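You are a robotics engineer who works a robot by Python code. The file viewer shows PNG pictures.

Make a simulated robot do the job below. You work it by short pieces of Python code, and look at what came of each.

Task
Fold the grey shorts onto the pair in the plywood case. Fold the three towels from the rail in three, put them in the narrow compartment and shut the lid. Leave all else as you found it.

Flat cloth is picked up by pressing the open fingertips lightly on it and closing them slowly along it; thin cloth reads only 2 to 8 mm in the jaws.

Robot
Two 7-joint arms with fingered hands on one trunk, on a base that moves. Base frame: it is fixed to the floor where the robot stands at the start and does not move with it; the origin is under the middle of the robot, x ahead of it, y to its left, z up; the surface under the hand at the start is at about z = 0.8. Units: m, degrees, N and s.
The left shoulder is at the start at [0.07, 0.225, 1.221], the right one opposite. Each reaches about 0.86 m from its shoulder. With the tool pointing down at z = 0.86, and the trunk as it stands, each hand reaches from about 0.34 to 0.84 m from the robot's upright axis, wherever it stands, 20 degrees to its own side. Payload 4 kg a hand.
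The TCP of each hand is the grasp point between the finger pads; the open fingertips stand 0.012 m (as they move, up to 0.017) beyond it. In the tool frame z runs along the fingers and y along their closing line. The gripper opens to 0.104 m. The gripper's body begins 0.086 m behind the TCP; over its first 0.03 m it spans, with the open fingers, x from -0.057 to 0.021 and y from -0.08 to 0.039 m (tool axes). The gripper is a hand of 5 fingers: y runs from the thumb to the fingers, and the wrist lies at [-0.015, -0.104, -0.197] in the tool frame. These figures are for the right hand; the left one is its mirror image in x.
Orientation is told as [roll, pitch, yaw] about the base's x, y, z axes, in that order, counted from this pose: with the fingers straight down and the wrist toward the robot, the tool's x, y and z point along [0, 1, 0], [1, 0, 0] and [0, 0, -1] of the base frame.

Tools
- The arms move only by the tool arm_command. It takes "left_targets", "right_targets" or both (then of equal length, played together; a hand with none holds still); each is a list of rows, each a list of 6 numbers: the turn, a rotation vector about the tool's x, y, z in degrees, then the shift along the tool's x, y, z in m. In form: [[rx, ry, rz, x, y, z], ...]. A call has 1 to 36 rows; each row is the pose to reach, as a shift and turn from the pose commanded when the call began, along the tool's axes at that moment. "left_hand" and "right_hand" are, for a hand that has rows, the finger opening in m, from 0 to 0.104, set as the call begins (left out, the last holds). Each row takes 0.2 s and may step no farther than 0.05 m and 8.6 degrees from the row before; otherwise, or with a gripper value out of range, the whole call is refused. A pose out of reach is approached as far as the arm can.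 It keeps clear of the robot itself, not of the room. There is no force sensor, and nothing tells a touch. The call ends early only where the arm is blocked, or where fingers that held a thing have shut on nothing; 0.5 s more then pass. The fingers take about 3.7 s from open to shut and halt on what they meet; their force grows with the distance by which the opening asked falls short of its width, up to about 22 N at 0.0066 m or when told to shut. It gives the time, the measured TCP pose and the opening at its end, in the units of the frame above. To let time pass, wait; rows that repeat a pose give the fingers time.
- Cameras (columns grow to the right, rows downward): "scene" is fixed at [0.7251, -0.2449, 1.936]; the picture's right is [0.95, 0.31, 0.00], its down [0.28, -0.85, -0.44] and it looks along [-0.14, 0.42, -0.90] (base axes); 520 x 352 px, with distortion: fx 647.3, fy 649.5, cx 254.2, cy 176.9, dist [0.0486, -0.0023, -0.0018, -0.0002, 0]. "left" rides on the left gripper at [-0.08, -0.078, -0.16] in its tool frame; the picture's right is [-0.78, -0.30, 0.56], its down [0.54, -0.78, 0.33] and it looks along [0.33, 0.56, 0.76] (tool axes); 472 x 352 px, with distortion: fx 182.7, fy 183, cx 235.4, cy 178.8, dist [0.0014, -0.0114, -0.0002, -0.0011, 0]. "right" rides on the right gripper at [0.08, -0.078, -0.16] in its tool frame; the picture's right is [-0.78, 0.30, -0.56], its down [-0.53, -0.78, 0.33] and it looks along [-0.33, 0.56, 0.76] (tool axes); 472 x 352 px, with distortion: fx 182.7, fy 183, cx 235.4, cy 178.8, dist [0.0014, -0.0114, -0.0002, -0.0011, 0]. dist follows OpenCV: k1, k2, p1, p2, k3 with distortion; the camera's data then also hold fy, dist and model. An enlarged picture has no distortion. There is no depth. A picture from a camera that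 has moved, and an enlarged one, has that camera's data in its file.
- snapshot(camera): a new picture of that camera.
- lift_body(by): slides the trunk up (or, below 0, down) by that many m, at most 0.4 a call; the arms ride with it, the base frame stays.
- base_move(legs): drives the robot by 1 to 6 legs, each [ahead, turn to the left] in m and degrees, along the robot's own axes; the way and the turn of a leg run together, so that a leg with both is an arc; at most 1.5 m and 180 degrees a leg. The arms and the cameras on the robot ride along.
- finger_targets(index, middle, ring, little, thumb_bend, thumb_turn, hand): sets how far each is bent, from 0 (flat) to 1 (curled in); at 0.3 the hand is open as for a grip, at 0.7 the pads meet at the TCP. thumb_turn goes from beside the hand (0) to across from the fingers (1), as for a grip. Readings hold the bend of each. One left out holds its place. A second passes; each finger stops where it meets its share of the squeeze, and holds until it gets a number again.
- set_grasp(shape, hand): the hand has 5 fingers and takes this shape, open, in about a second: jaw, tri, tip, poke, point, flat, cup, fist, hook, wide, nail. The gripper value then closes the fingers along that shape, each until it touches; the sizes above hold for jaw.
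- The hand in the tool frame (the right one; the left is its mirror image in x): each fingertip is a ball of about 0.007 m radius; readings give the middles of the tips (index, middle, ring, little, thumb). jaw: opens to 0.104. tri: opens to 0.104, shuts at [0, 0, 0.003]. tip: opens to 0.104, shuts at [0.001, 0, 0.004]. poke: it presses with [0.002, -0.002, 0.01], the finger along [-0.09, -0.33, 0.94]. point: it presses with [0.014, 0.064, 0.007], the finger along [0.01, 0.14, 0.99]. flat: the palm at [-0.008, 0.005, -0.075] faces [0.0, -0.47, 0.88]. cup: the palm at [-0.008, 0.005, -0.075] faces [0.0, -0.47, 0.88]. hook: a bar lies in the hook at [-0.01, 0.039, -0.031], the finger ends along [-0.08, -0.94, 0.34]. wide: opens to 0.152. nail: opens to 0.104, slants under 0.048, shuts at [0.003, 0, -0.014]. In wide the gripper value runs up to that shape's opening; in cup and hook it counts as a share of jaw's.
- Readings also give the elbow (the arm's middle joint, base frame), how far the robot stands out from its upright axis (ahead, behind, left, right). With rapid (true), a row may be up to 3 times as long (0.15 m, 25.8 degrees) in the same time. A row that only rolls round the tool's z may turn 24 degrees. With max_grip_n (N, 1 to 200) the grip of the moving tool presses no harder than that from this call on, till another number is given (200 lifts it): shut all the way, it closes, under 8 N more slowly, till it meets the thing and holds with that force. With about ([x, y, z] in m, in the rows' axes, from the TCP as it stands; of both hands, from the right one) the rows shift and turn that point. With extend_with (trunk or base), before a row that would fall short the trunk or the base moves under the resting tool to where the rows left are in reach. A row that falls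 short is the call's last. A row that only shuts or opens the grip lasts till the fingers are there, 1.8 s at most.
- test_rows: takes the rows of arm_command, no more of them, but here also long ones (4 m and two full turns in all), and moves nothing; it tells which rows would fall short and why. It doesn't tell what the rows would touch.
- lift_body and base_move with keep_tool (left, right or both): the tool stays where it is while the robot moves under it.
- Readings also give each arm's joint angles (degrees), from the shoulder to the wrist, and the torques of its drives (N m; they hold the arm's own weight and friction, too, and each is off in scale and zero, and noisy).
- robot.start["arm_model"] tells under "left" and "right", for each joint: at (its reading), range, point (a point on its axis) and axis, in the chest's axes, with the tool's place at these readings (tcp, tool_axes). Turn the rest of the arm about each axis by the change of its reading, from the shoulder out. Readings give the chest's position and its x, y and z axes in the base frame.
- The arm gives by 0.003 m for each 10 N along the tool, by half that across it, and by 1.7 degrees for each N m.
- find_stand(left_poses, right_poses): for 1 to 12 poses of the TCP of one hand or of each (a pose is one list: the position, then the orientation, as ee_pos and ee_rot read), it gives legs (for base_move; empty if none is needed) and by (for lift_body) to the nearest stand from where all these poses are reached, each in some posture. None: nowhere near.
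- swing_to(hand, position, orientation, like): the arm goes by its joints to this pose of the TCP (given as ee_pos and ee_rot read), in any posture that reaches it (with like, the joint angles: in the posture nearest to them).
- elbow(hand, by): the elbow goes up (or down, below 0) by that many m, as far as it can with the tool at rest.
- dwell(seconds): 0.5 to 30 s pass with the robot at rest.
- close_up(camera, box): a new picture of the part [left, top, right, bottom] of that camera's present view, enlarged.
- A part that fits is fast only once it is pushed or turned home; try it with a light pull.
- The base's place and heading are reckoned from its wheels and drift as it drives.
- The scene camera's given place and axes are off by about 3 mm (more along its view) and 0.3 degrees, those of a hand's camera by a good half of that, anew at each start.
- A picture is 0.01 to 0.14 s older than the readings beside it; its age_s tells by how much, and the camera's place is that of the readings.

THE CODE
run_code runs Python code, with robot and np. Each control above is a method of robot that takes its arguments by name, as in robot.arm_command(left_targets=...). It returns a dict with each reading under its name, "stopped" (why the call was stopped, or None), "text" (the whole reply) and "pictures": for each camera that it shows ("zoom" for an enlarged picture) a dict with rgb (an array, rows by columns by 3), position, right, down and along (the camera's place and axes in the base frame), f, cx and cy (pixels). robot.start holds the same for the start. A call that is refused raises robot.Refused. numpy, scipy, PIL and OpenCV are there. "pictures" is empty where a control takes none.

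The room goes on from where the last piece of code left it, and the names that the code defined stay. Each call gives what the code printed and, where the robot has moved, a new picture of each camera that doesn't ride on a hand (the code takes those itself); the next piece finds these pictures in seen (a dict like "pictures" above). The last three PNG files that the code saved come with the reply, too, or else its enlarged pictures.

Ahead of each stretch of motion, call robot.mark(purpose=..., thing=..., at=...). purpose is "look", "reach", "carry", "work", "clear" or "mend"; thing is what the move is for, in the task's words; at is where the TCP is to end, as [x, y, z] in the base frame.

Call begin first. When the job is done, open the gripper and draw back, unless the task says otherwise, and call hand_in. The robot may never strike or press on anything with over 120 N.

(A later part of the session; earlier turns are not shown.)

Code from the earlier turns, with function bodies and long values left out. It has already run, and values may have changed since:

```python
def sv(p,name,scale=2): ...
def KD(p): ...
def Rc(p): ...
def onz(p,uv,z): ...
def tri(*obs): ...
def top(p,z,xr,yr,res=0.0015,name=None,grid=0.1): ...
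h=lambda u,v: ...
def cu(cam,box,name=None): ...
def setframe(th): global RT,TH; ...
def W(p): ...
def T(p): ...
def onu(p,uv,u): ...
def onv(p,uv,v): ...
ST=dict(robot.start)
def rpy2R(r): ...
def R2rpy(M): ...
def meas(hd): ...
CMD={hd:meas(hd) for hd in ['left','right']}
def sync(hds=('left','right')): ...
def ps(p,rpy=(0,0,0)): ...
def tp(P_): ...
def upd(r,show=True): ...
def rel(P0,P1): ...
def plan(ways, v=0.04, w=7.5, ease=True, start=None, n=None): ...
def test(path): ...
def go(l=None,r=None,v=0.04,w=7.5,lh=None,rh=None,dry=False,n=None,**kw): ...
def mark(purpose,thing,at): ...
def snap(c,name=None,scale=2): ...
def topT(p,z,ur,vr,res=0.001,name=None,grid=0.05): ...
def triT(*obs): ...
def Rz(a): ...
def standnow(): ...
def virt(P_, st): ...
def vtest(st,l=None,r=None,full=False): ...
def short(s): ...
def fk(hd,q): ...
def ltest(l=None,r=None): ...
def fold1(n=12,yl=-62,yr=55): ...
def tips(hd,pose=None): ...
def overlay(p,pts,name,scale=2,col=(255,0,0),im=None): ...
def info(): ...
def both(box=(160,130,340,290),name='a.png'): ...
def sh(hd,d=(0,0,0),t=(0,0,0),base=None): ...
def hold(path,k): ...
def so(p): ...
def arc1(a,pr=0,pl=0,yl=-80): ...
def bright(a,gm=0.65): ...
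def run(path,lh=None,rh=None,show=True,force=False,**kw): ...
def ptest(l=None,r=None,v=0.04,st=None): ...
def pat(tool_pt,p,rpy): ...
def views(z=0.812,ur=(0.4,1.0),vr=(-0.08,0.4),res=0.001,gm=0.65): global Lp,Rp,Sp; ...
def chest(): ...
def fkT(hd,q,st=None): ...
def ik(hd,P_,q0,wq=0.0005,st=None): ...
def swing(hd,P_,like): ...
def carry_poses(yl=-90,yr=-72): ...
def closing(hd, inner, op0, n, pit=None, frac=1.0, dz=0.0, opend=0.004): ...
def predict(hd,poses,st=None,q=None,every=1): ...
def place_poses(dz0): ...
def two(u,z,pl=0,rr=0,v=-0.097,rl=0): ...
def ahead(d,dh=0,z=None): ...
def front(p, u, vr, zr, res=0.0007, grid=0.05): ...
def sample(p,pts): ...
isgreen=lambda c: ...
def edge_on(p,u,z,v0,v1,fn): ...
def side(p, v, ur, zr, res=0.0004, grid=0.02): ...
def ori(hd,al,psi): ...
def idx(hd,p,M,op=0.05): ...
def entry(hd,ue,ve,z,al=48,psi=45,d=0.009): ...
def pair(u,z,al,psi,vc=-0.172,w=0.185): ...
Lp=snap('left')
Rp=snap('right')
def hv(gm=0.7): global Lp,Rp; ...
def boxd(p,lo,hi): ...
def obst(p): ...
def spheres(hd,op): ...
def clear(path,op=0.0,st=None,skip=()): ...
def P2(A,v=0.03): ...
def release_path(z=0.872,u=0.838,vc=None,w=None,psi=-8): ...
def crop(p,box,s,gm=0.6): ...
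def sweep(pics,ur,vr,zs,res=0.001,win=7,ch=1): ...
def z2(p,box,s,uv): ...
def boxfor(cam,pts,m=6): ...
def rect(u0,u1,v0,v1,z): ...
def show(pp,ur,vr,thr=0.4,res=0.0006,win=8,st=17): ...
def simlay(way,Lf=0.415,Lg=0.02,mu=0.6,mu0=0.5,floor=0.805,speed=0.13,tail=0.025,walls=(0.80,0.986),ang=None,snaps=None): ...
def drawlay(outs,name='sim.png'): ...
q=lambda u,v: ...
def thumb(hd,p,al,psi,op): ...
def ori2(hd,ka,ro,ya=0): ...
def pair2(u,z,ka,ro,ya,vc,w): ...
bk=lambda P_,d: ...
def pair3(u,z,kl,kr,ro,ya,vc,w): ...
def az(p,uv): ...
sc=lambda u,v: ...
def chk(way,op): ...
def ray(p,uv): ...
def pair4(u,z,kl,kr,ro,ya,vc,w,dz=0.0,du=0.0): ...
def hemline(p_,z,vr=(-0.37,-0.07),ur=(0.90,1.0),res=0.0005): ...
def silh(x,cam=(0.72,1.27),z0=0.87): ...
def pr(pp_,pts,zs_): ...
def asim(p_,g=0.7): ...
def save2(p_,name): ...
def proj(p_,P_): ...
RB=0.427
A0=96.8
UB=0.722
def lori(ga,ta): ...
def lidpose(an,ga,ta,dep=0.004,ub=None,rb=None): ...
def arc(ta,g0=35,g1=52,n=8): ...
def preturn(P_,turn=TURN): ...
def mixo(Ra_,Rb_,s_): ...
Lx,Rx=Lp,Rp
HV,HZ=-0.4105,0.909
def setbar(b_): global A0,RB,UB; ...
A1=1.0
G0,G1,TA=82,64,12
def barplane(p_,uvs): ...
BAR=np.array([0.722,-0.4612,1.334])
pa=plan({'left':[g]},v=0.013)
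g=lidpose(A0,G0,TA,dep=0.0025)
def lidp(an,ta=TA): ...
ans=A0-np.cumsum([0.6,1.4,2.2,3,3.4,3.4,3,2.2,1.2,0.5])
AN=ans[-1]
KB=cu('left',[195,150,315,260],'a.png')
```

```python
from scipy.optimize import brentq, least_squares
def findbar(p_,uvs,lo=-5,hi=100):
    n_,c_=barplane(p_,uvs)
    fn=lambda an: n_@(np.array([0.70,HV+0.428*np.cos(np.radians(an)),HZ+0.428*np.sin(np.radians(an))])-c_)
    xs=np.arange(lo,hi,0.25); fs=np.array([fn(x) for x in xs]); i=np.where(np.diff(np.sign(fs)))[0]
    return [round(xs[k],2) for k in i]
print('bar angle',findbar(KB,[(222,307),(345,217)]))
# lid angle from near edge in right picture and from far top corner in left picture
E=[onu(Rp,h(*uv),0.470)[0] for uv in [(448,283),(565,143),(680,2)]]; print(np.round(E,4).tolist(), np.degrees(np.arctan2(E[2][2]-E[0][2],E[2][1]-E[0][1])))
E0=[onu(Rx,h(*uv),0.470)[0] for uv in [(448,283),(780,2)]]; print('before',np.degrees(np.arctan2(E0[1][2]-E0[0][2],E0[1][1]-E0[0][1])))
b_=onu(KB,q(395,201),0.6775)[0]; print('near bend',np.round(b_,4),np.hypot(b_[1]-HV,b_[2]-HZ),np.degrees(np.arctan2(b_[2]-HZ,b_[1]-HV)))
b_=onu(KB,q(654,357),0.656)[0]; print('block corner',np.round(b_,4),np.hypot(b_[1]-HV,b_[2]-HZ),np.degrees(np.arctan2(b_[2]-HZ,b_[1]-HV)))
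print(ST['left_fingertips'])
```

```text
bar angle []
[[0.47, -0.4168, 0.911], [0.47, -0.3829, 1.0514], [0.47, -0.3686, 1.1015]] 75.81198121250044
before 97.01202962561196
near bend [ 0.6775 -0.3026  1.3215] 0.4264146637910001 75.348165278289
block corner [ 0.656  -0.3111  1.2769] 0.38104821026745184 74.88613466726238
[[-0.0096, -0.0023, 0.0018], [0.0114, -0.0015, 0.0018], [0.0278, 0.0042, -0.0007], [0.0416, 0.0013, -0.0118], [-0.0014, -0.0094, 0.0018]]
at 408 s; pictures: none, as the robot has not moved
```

```python
for LIDANG in (70,55,45,30,15,0):
    print(LIDANG,end=' '); clear({'right':[meas('right')]},op=0.07)
LIDANG=75.0
RB=0.4275
def lidq(an,dz=0.0):
    s_=np.clip((A0-an)/(A0-A1),0,1); M=lori(G0+(G1-G0)*s_,TA)
    bar=np.array([UB-0.0105*RB*(np.cos(np.radians(an))-np.cos(np.radians(A0))),HV+RB*np.cos(np.radians(an)),HZ+RB*np.sin(np.radians(an))+dz])
    return ps(bar+M@np.array([0,0.001,0.009]),M)
print(tp(lidq(75.1)),tp(CMD['left']))
steps=np.r_[0.8,1.8,2.8,3.6,[4.0]*12,3.7,3.2,2.7,2.2,1.7,1.2,0.7]
ans=75.1-np.cumsum(steps); print(ans[-1],len(ans))
pa={'left':[lidq(x) for x in ans]}
print(ltest(pa['left'])); predict('left',pa['left'],every=4)
```

```text
70 right 1 rows; ik err 0.000; j6 -90..-90; elbow end [ 0.03 -0.27  1.08] {}
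55 right 1 rows; ik err 0.000; j6 -90..-90; elbow end [ 0.03 -0.27  1.08] {'hand lid': (0.023, 0, 23)}
45 right 1 rows; ik err 0.000; j6 -90..-90; elbow end [ 0.03 -0.27  1.08] {'hand lid': (0.023, 0, 23)}
30 right 1 rows; ik err 0.000; j6 -90..-90; elbow end [ 0.03 -0.27  1.08] {}
15 right 1 rows; ik err 0.000; j6 -90..-90; elbow end [ 0.03 -0.27  1.08] {}
0 right 1 rows; ik err 0.000; j6 -90..-90; elbow end [ 0.03 -0.27  1.08] {}
(array([ 0.7222, -0.3094,  1.3213]), array([ 12.    , -77.9196, -90.    ])) (array([ 0.7208, -0.3091,  1.325 ]), array([ 12.   , -78.074, -90.   ]))
2.6999999999999744 23
OK
   l [ 0.72 -0.3   1.32] elb [0.78 0.21 1.21] wr [ 0.7  -0.09  1.26] [ 69.  29. -74. 106. -49. -32. 111.] e0.000
   l [ 0.72 -0.22  1.29] elb [0.77 0.3  1.21] wr [ 0.69 -0.    1.23] [ 63.  44. -74. 120. -52. -32. 113.] e0.000
   l [ 0.72 -0.12  1.22] elb [0.74 0.4  1.2 ] wr [0.69 0.1  1.17] [ 49.  61. -73. 129. -75. -32. 131.] e0.000
   l [ 0.72 -0.05  1.12] elb [0.71 0.45 1.22] wr [0.69 0.17 1.09] [  40.   71.  -82.  125. -103.  -42.  152.] e0.000
   l [ 0.72 -0.    1.01] elb [0.7  0.45 1.2 ] wr [0.69 0.22 1.  ] [  33.   68.  -90.  111. -117.  -54.  160.] e0.000
   l [0.72 0.01 0.94] elb [0.7  0.43 1.16] wr [0.69 0.23 0.93] [  29.   62.  -92.   99. -121.  -60.  162.] e0.000
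   l [0.72 0.01 0.93] elb [0.7  0.43 1.16] wr [0.69 0.23 0.92] [  29.   60.  -93.   96. -122.  -61.  163.] e0.000
at 408 s; pictures: scene
```

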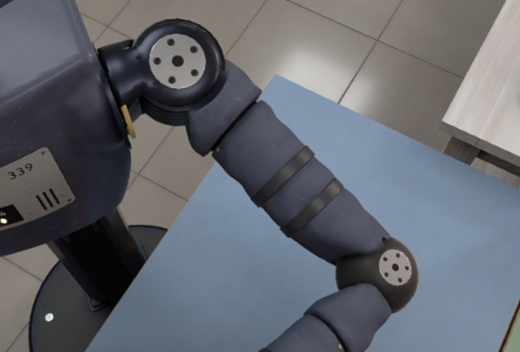

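```python
mark('work','lid',T(pa['left'][-1][0]))
r=run(pa)
hv()
print(np.round([T(x) for x in tips('left')],4).tolist(), ST['left_joint torques'],ST['left_bend'],tp(CMD['left']))
```

```text
t 412.6 stopped None base [0.289, 0.0573, -48.6] chest z 1.3137
  left [0.7163 0.0028 0.9297] [ 13.1 -64.9 -90.8] open 0.0 q [27.5, 59.9, -90.9, 96.4, -122.5, -60.2, 162.3] elb [0.7  0.43 1.15]
  right [ 0.3874 -0.3375  0.9542] [  0.1   2.9 -60.7] open 0.0694 q [-15.0, 45.3, -9.1, 140.0, 11.3, -90.2, 59.8] elb [ 0.03 -0.27  1.08]
  off left [-0.0026 -0.0053  0.0035]
[[0.7109, -0.0003, 0.9272], [0.7278, 0.004, 0.9287], [0.7432, 0.007, 0.9365], [0.7562, 0.0209, 0.9407], [0.7161, 0.0041, 0.9213]] [7.26, 9.48, 5.72, 2.28, 0.47, -1.35, -0.04] [0.71, 0.73, 0.71, 0.72, 0.68, 1.0] (array([0.7189, 0.0082, 0.9262]), array([ 12.    , -64.3193, -90.    ]))
at 413 s; pictures: scene, left.png, right.png
```

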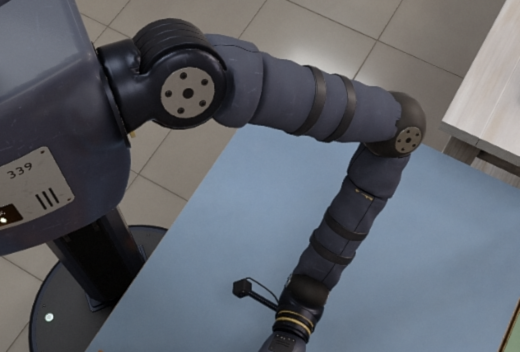

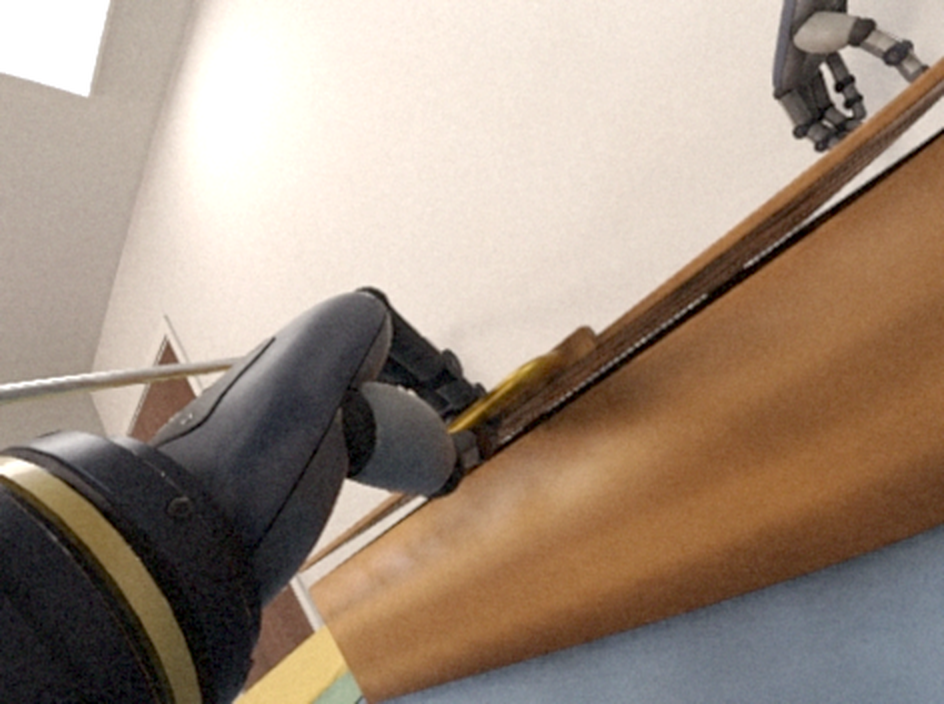

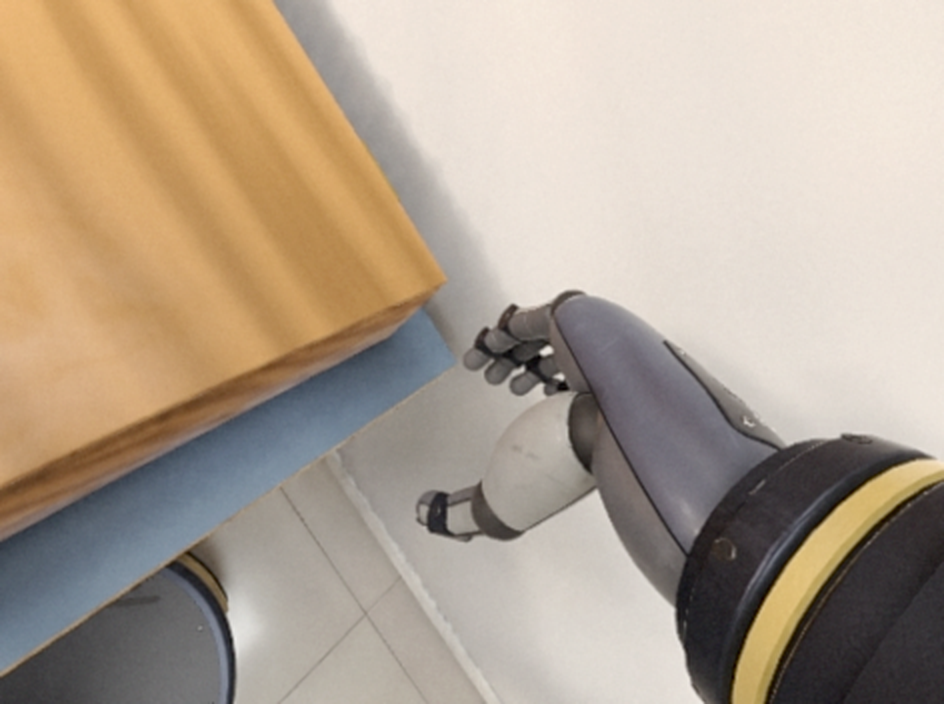

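```python
MA=cu('left',[340,20,472,150],'a.png')
MB=cu('left',[125,235,225,330],'b.png')
print(np.round(T(Lp['position']),4))
for nm,uvs in [('rim',[(940,137),(800,238),(600,380),(420,510),(312,588)]),('lid under',[(940,92),(800,205),(600,343),(305,570)]),('lid top',[(940,60),(800,178),(600,330)])]:
    print(nm,[np.round(onv(Lp,h(*x),-0.017)[0],4).tolist() for x in uvs])
```

```text
[0.6039 0.1626 0.9177]
rim [[0.52, -0.017, 0.9116], [0.5655, -0.017, 0.9126], [0.6564, -0.017, 0.9128], [0.8108, -0.017, 0.9113], [0.9885, -0.017, 0.9092]]
lid under [[0.5109, -0.017, 0.9225], [0.5586, -0.017, 0.922], [0.6452, -0.017, 0.9267], [0.9847, -0.017, 0.9261]]
lid top [[0.5041, -0.017, 0.9301], [0.5529, -0.017, 0.9295], [0.6413, -0.017, 0.9315]]
at 413 s; pictures: a.png, b.png
```

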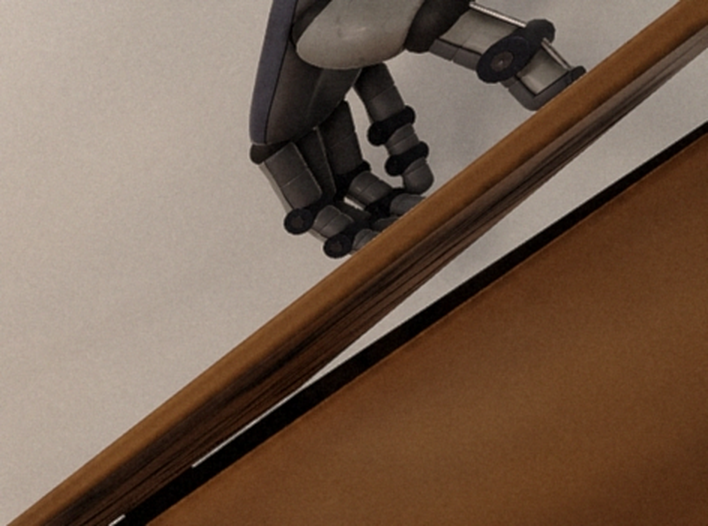

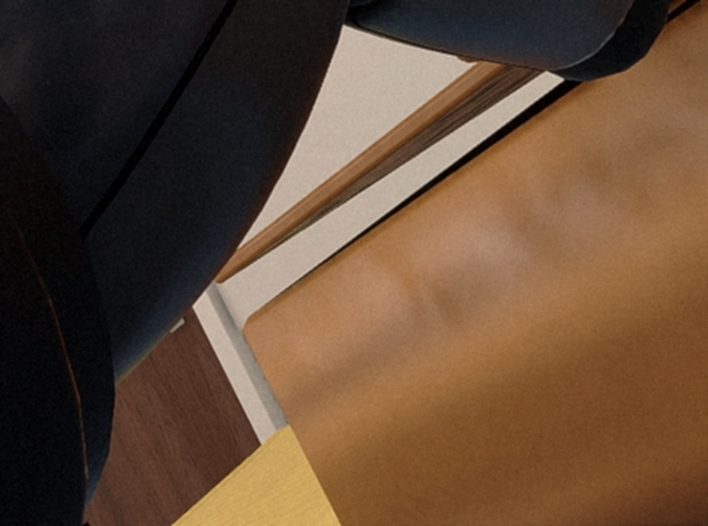

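```python
c0=CMD['left']
rows=[(c0[0]+RT@np.array([-0.001*s_,-0.003*s_,-0.0225*s_]),c0[1]) for s_ in (0.2,0.45,0.68,0.86,1.0)]
mark('work','lid',T(rows[-1][0]))
r=run({'left':rows})
hv()
print(ST['left_joint torques'],ST['left_bend'],tp(CMD['left']))
MA=cu('left',[340,20,472,150],'a.png')
MB=cu('left',[125,225,225,320],'b.png')
```

```text
t 414.1 stopped None base [0.2889, 0.0573, -48.6] chest z 1.3138
  left [0.7165 0.0027 0.9133] [ 14.3 -65.2 -91.6] open 0.0 q [26.7, 57.3, -91.1, 92.2, -123.2, -62.1, 162.8] elb [0.69 0.42 1.14]
  right [ 0.3865 -0.3362  0.9548] [  0.1   2.8 -60.6] open 0.0694 q [-15.0, 45.3, -9.1, 140.0, 11.2, -90.2, 59.8] elb [ 0.03 -0.27  1.08]
  off left [-0.0014 -0.0025  0.0096]
[2.81, 7.79, 1.24, -0.86, 0.83, 1.03, 0.02] [0.71, 0.72, 0.71, 0.71, 0.69, 1.0] (array([0.7179, 0.0052, 0.9037]), array([ 12.    , -64.3193, -90.    ]))
at 414 s; pictures: scene, right.png, a.png, b.png
```

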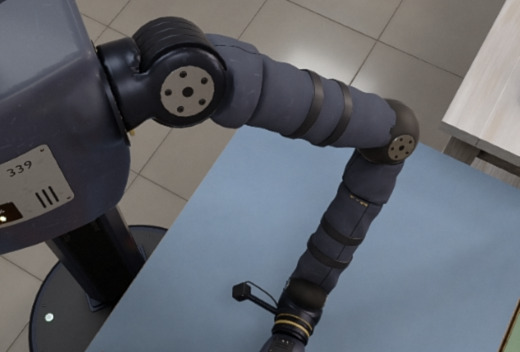

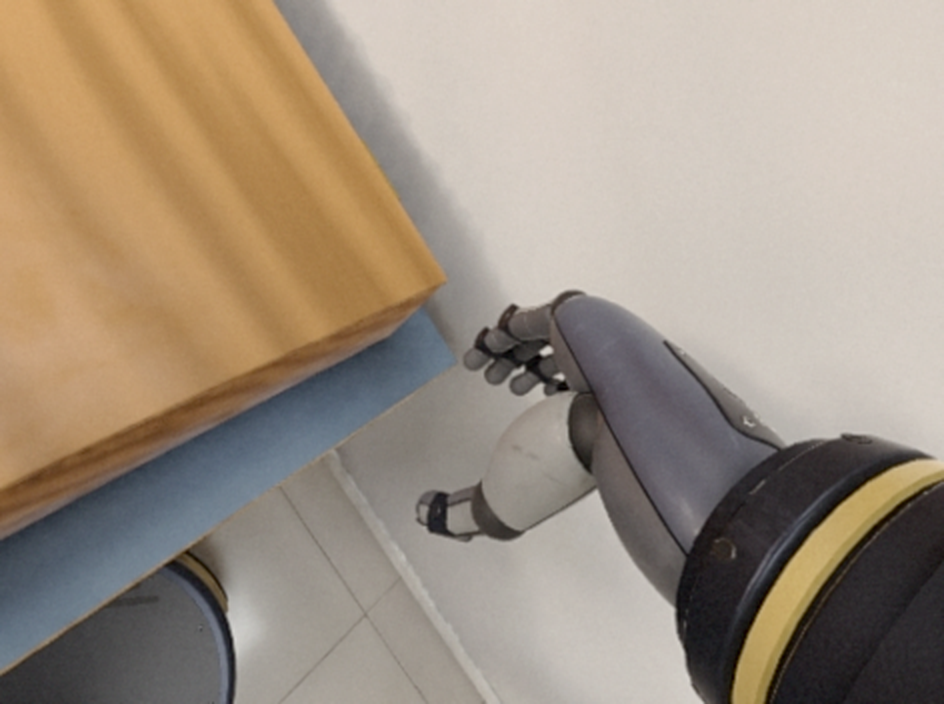

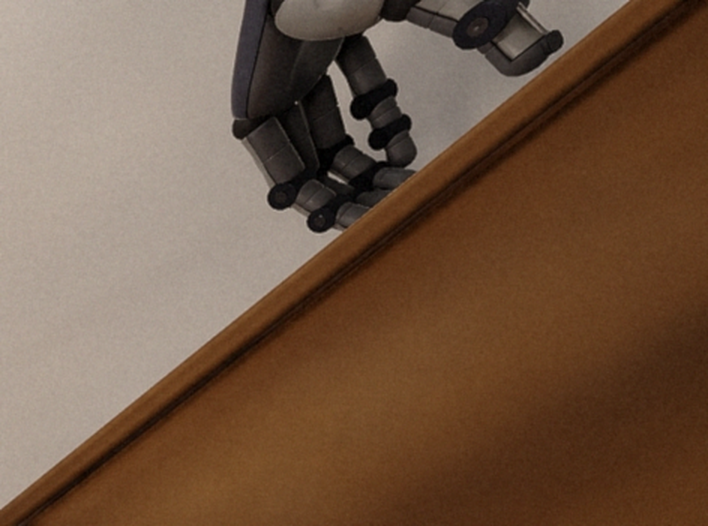

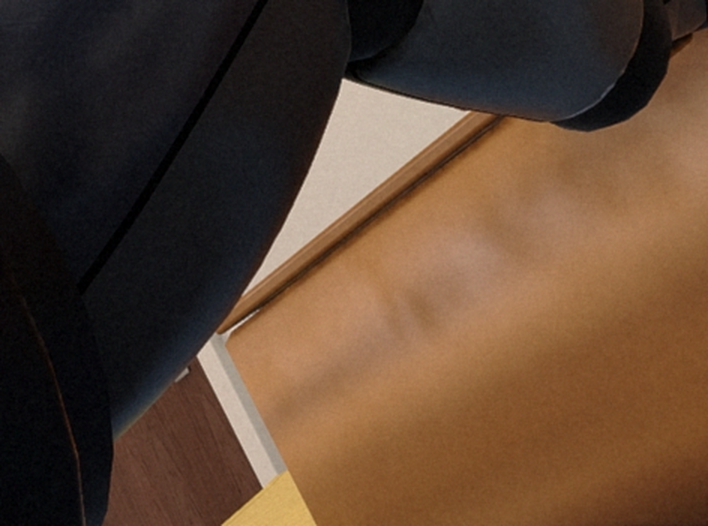

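```python
c0=CMD['left']; M0=c0[1]
rel_=(c0[0]+RT@np.array([0,-0.001,0.007]),M0)
p1=[(c0[0]+(rel_[0]-c0[0])*s_,M0) for s_ in (0.15,0.4,0.7,1,1,1)]
w1=(rel_[0]-0.05*M0[:,2],M0)
w2=ps((0.66,0.17,1.03),lori(45,25))
p2=plan({'left':[w1,w2]},v=0.03,start={'left':rel_}) if False else None
try:
    p2=plan({'left':[w1,w2]},v=0.03,start={'left':rel_})['left']
except Exception as e: print('ERR',repr(e))
print(len(p2),[np.round(T(x[0]),3).tolist() for x in p2[:4]])
print(ltest(p1+p2)); predict('left',p1+p2,every=5)
```

```text
9 [[0.715, 0.017, 0.916], [0.71, 0.041, 0.928], [0.703, 0.062, 0.94], [0.697, 0.083, 0.954]]
OK
   l [0.72 0.01 0.9 ] elb [0.69 0.42 1.14] wr [0.69 0.23 0.9 ] [  27.   57.  -92.   91. -124.  -62.  165.] e0.000
   l [0.72 0.   0.91] elb [0.69 0.42 1.14] wr [0.69 0.23 0.9 ] [  27.   58.  -91.   92. -123.  -61.  164.] e0.000
   l [0.69 0.1  0.97] elb [0.68 0.5  1.24] wr [0.65 0.32 0.99] [  22.   80.  -94.  115. -119.  -60.  151.] e0.000
   l [0.66 0.17 1.03] elb [0.65 0.53 1.35] wr [0.59 0.37 1.09] [  18.  100.  -98.  134. -114.  -59.  136.] e0.000
at 414 s; pictures: scene
```

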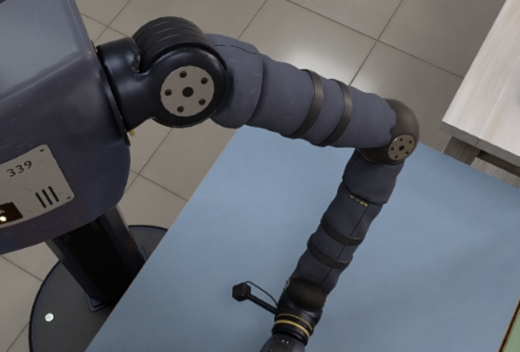

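```python
mark('clear','lid handle',T(w2[0]))
r=run({'left':p1},lh=0.04)
print(ST['left_opening'])
MA=cu('left',[340,20,472,150],'a.png')
if ST['left_opening']>0.03:
    r=run({'left':p2,'right':[CMD['right']]*len(p2)},lh=0.104,rh=0.104)
hv()
```

```text
t 416.2 stopped None base [0.289, 0.0573, -48.6] chest z 1.3137
  left [0.7167 0.0032 0.9117] [ 11.9 -64.4 -89.9] open 0.0415 q [27.1, 57.9, -91.5, 92.9, -123.1, -61.0, 163.6] elb [0.69 0.42 1.14]
  right [ 0.3876 -0.3362  0.9549] [  0.    2.8 -60.7] open 0.0694 q [-15.0, 45.3, -9.1, 140.1, 11.3, -90.3, 59.8] elb [ 0.03 -0.27  1.08]
0.0415
t 418.5 stopped None base [0.289, 0.0573, -48.6] chest z 1.3137
  left [0.6587 0.169  1.0306] [ 24.8 -45.  -89.8] open 0.103 q [15.3, 100.1, -96.6, 135.0, -113.6, -59.9, 135.2] elb [0.65 0.53 1.35]
  right [ 0.3878 -0.3364  0.9549] [  0.    2.8 -60.7] open 0.1037 q [-15.0, 45.3, -9.1, 140.1, 11.3, -90.3, 59.8] elb [ 0.03 -0.27  1.08]
at 418 s; pictures: scene, a.png, left.png, right.png
```

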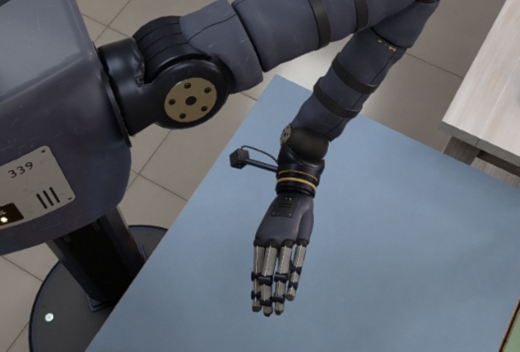

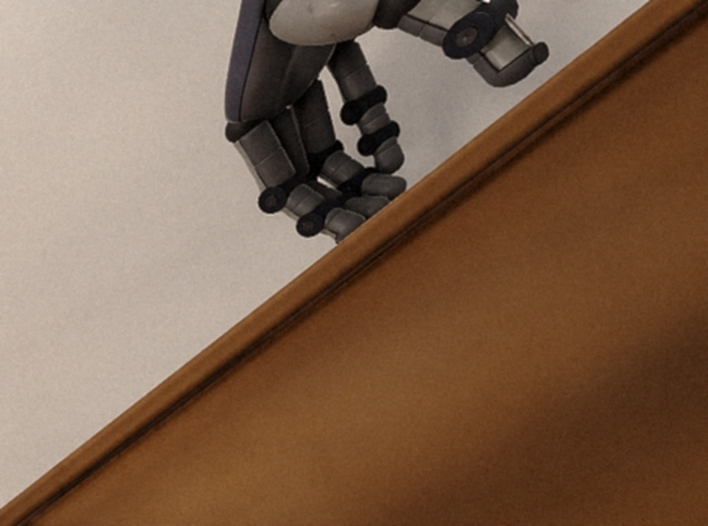

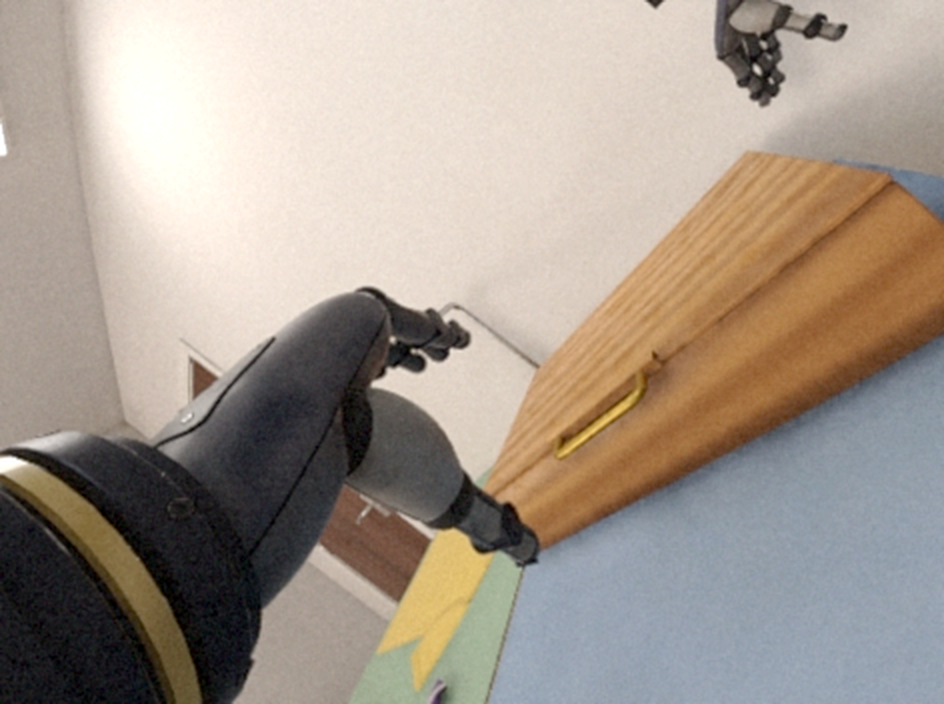

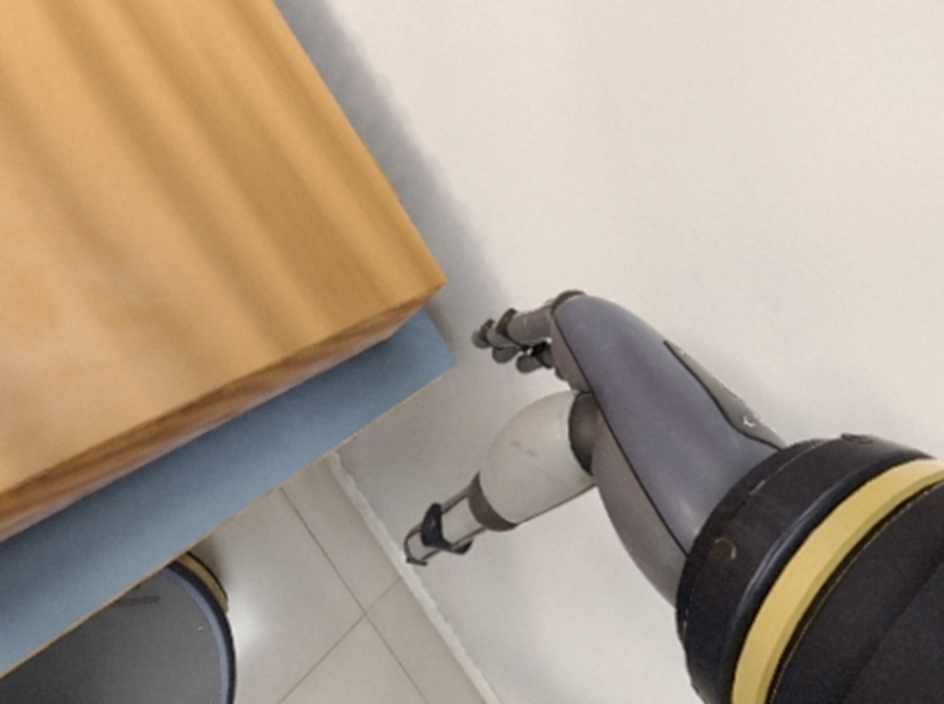

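```python
NA=cu('left',[235,60,472,280],'a.png')
NB=cu('left',[360,65,472,150],'b.png')
print('free near corner',np.round(onv(Lp,h(889,175),-0.018)[0],4),'hinge near corner',np.round(onu(Lp,h(748,152),0.47)[0],4))
print('right cam corner',np.round(T(onz(Rp,h(446,281),0.918)[0]),4))
```

```text
free near corner [ 0.4638 -0.018   0.9192] hinge near corner [ 0.47  -0.434  0.911]
right cam corner [ 0.4702 -0.4097  0.918 ]
at 418 s; pictures: a.png, b.png
```

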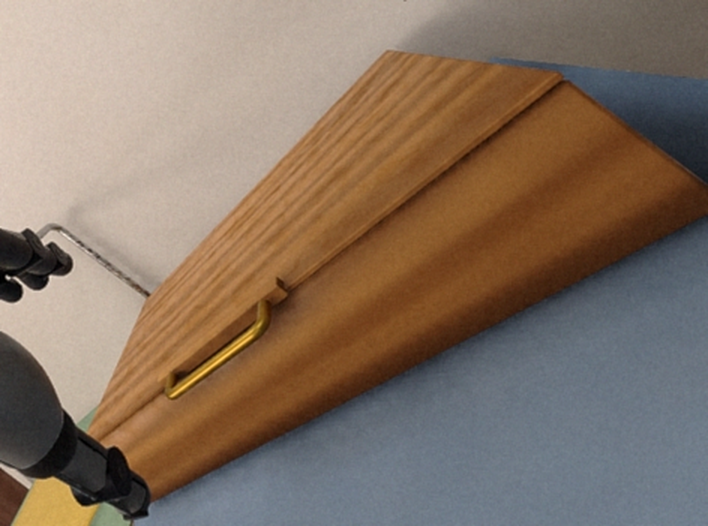

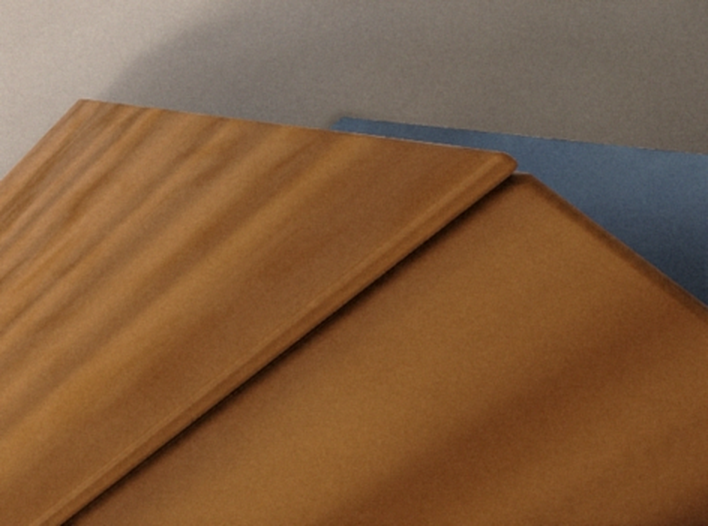

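Request:
hand_in()

```text
Handed in.
```

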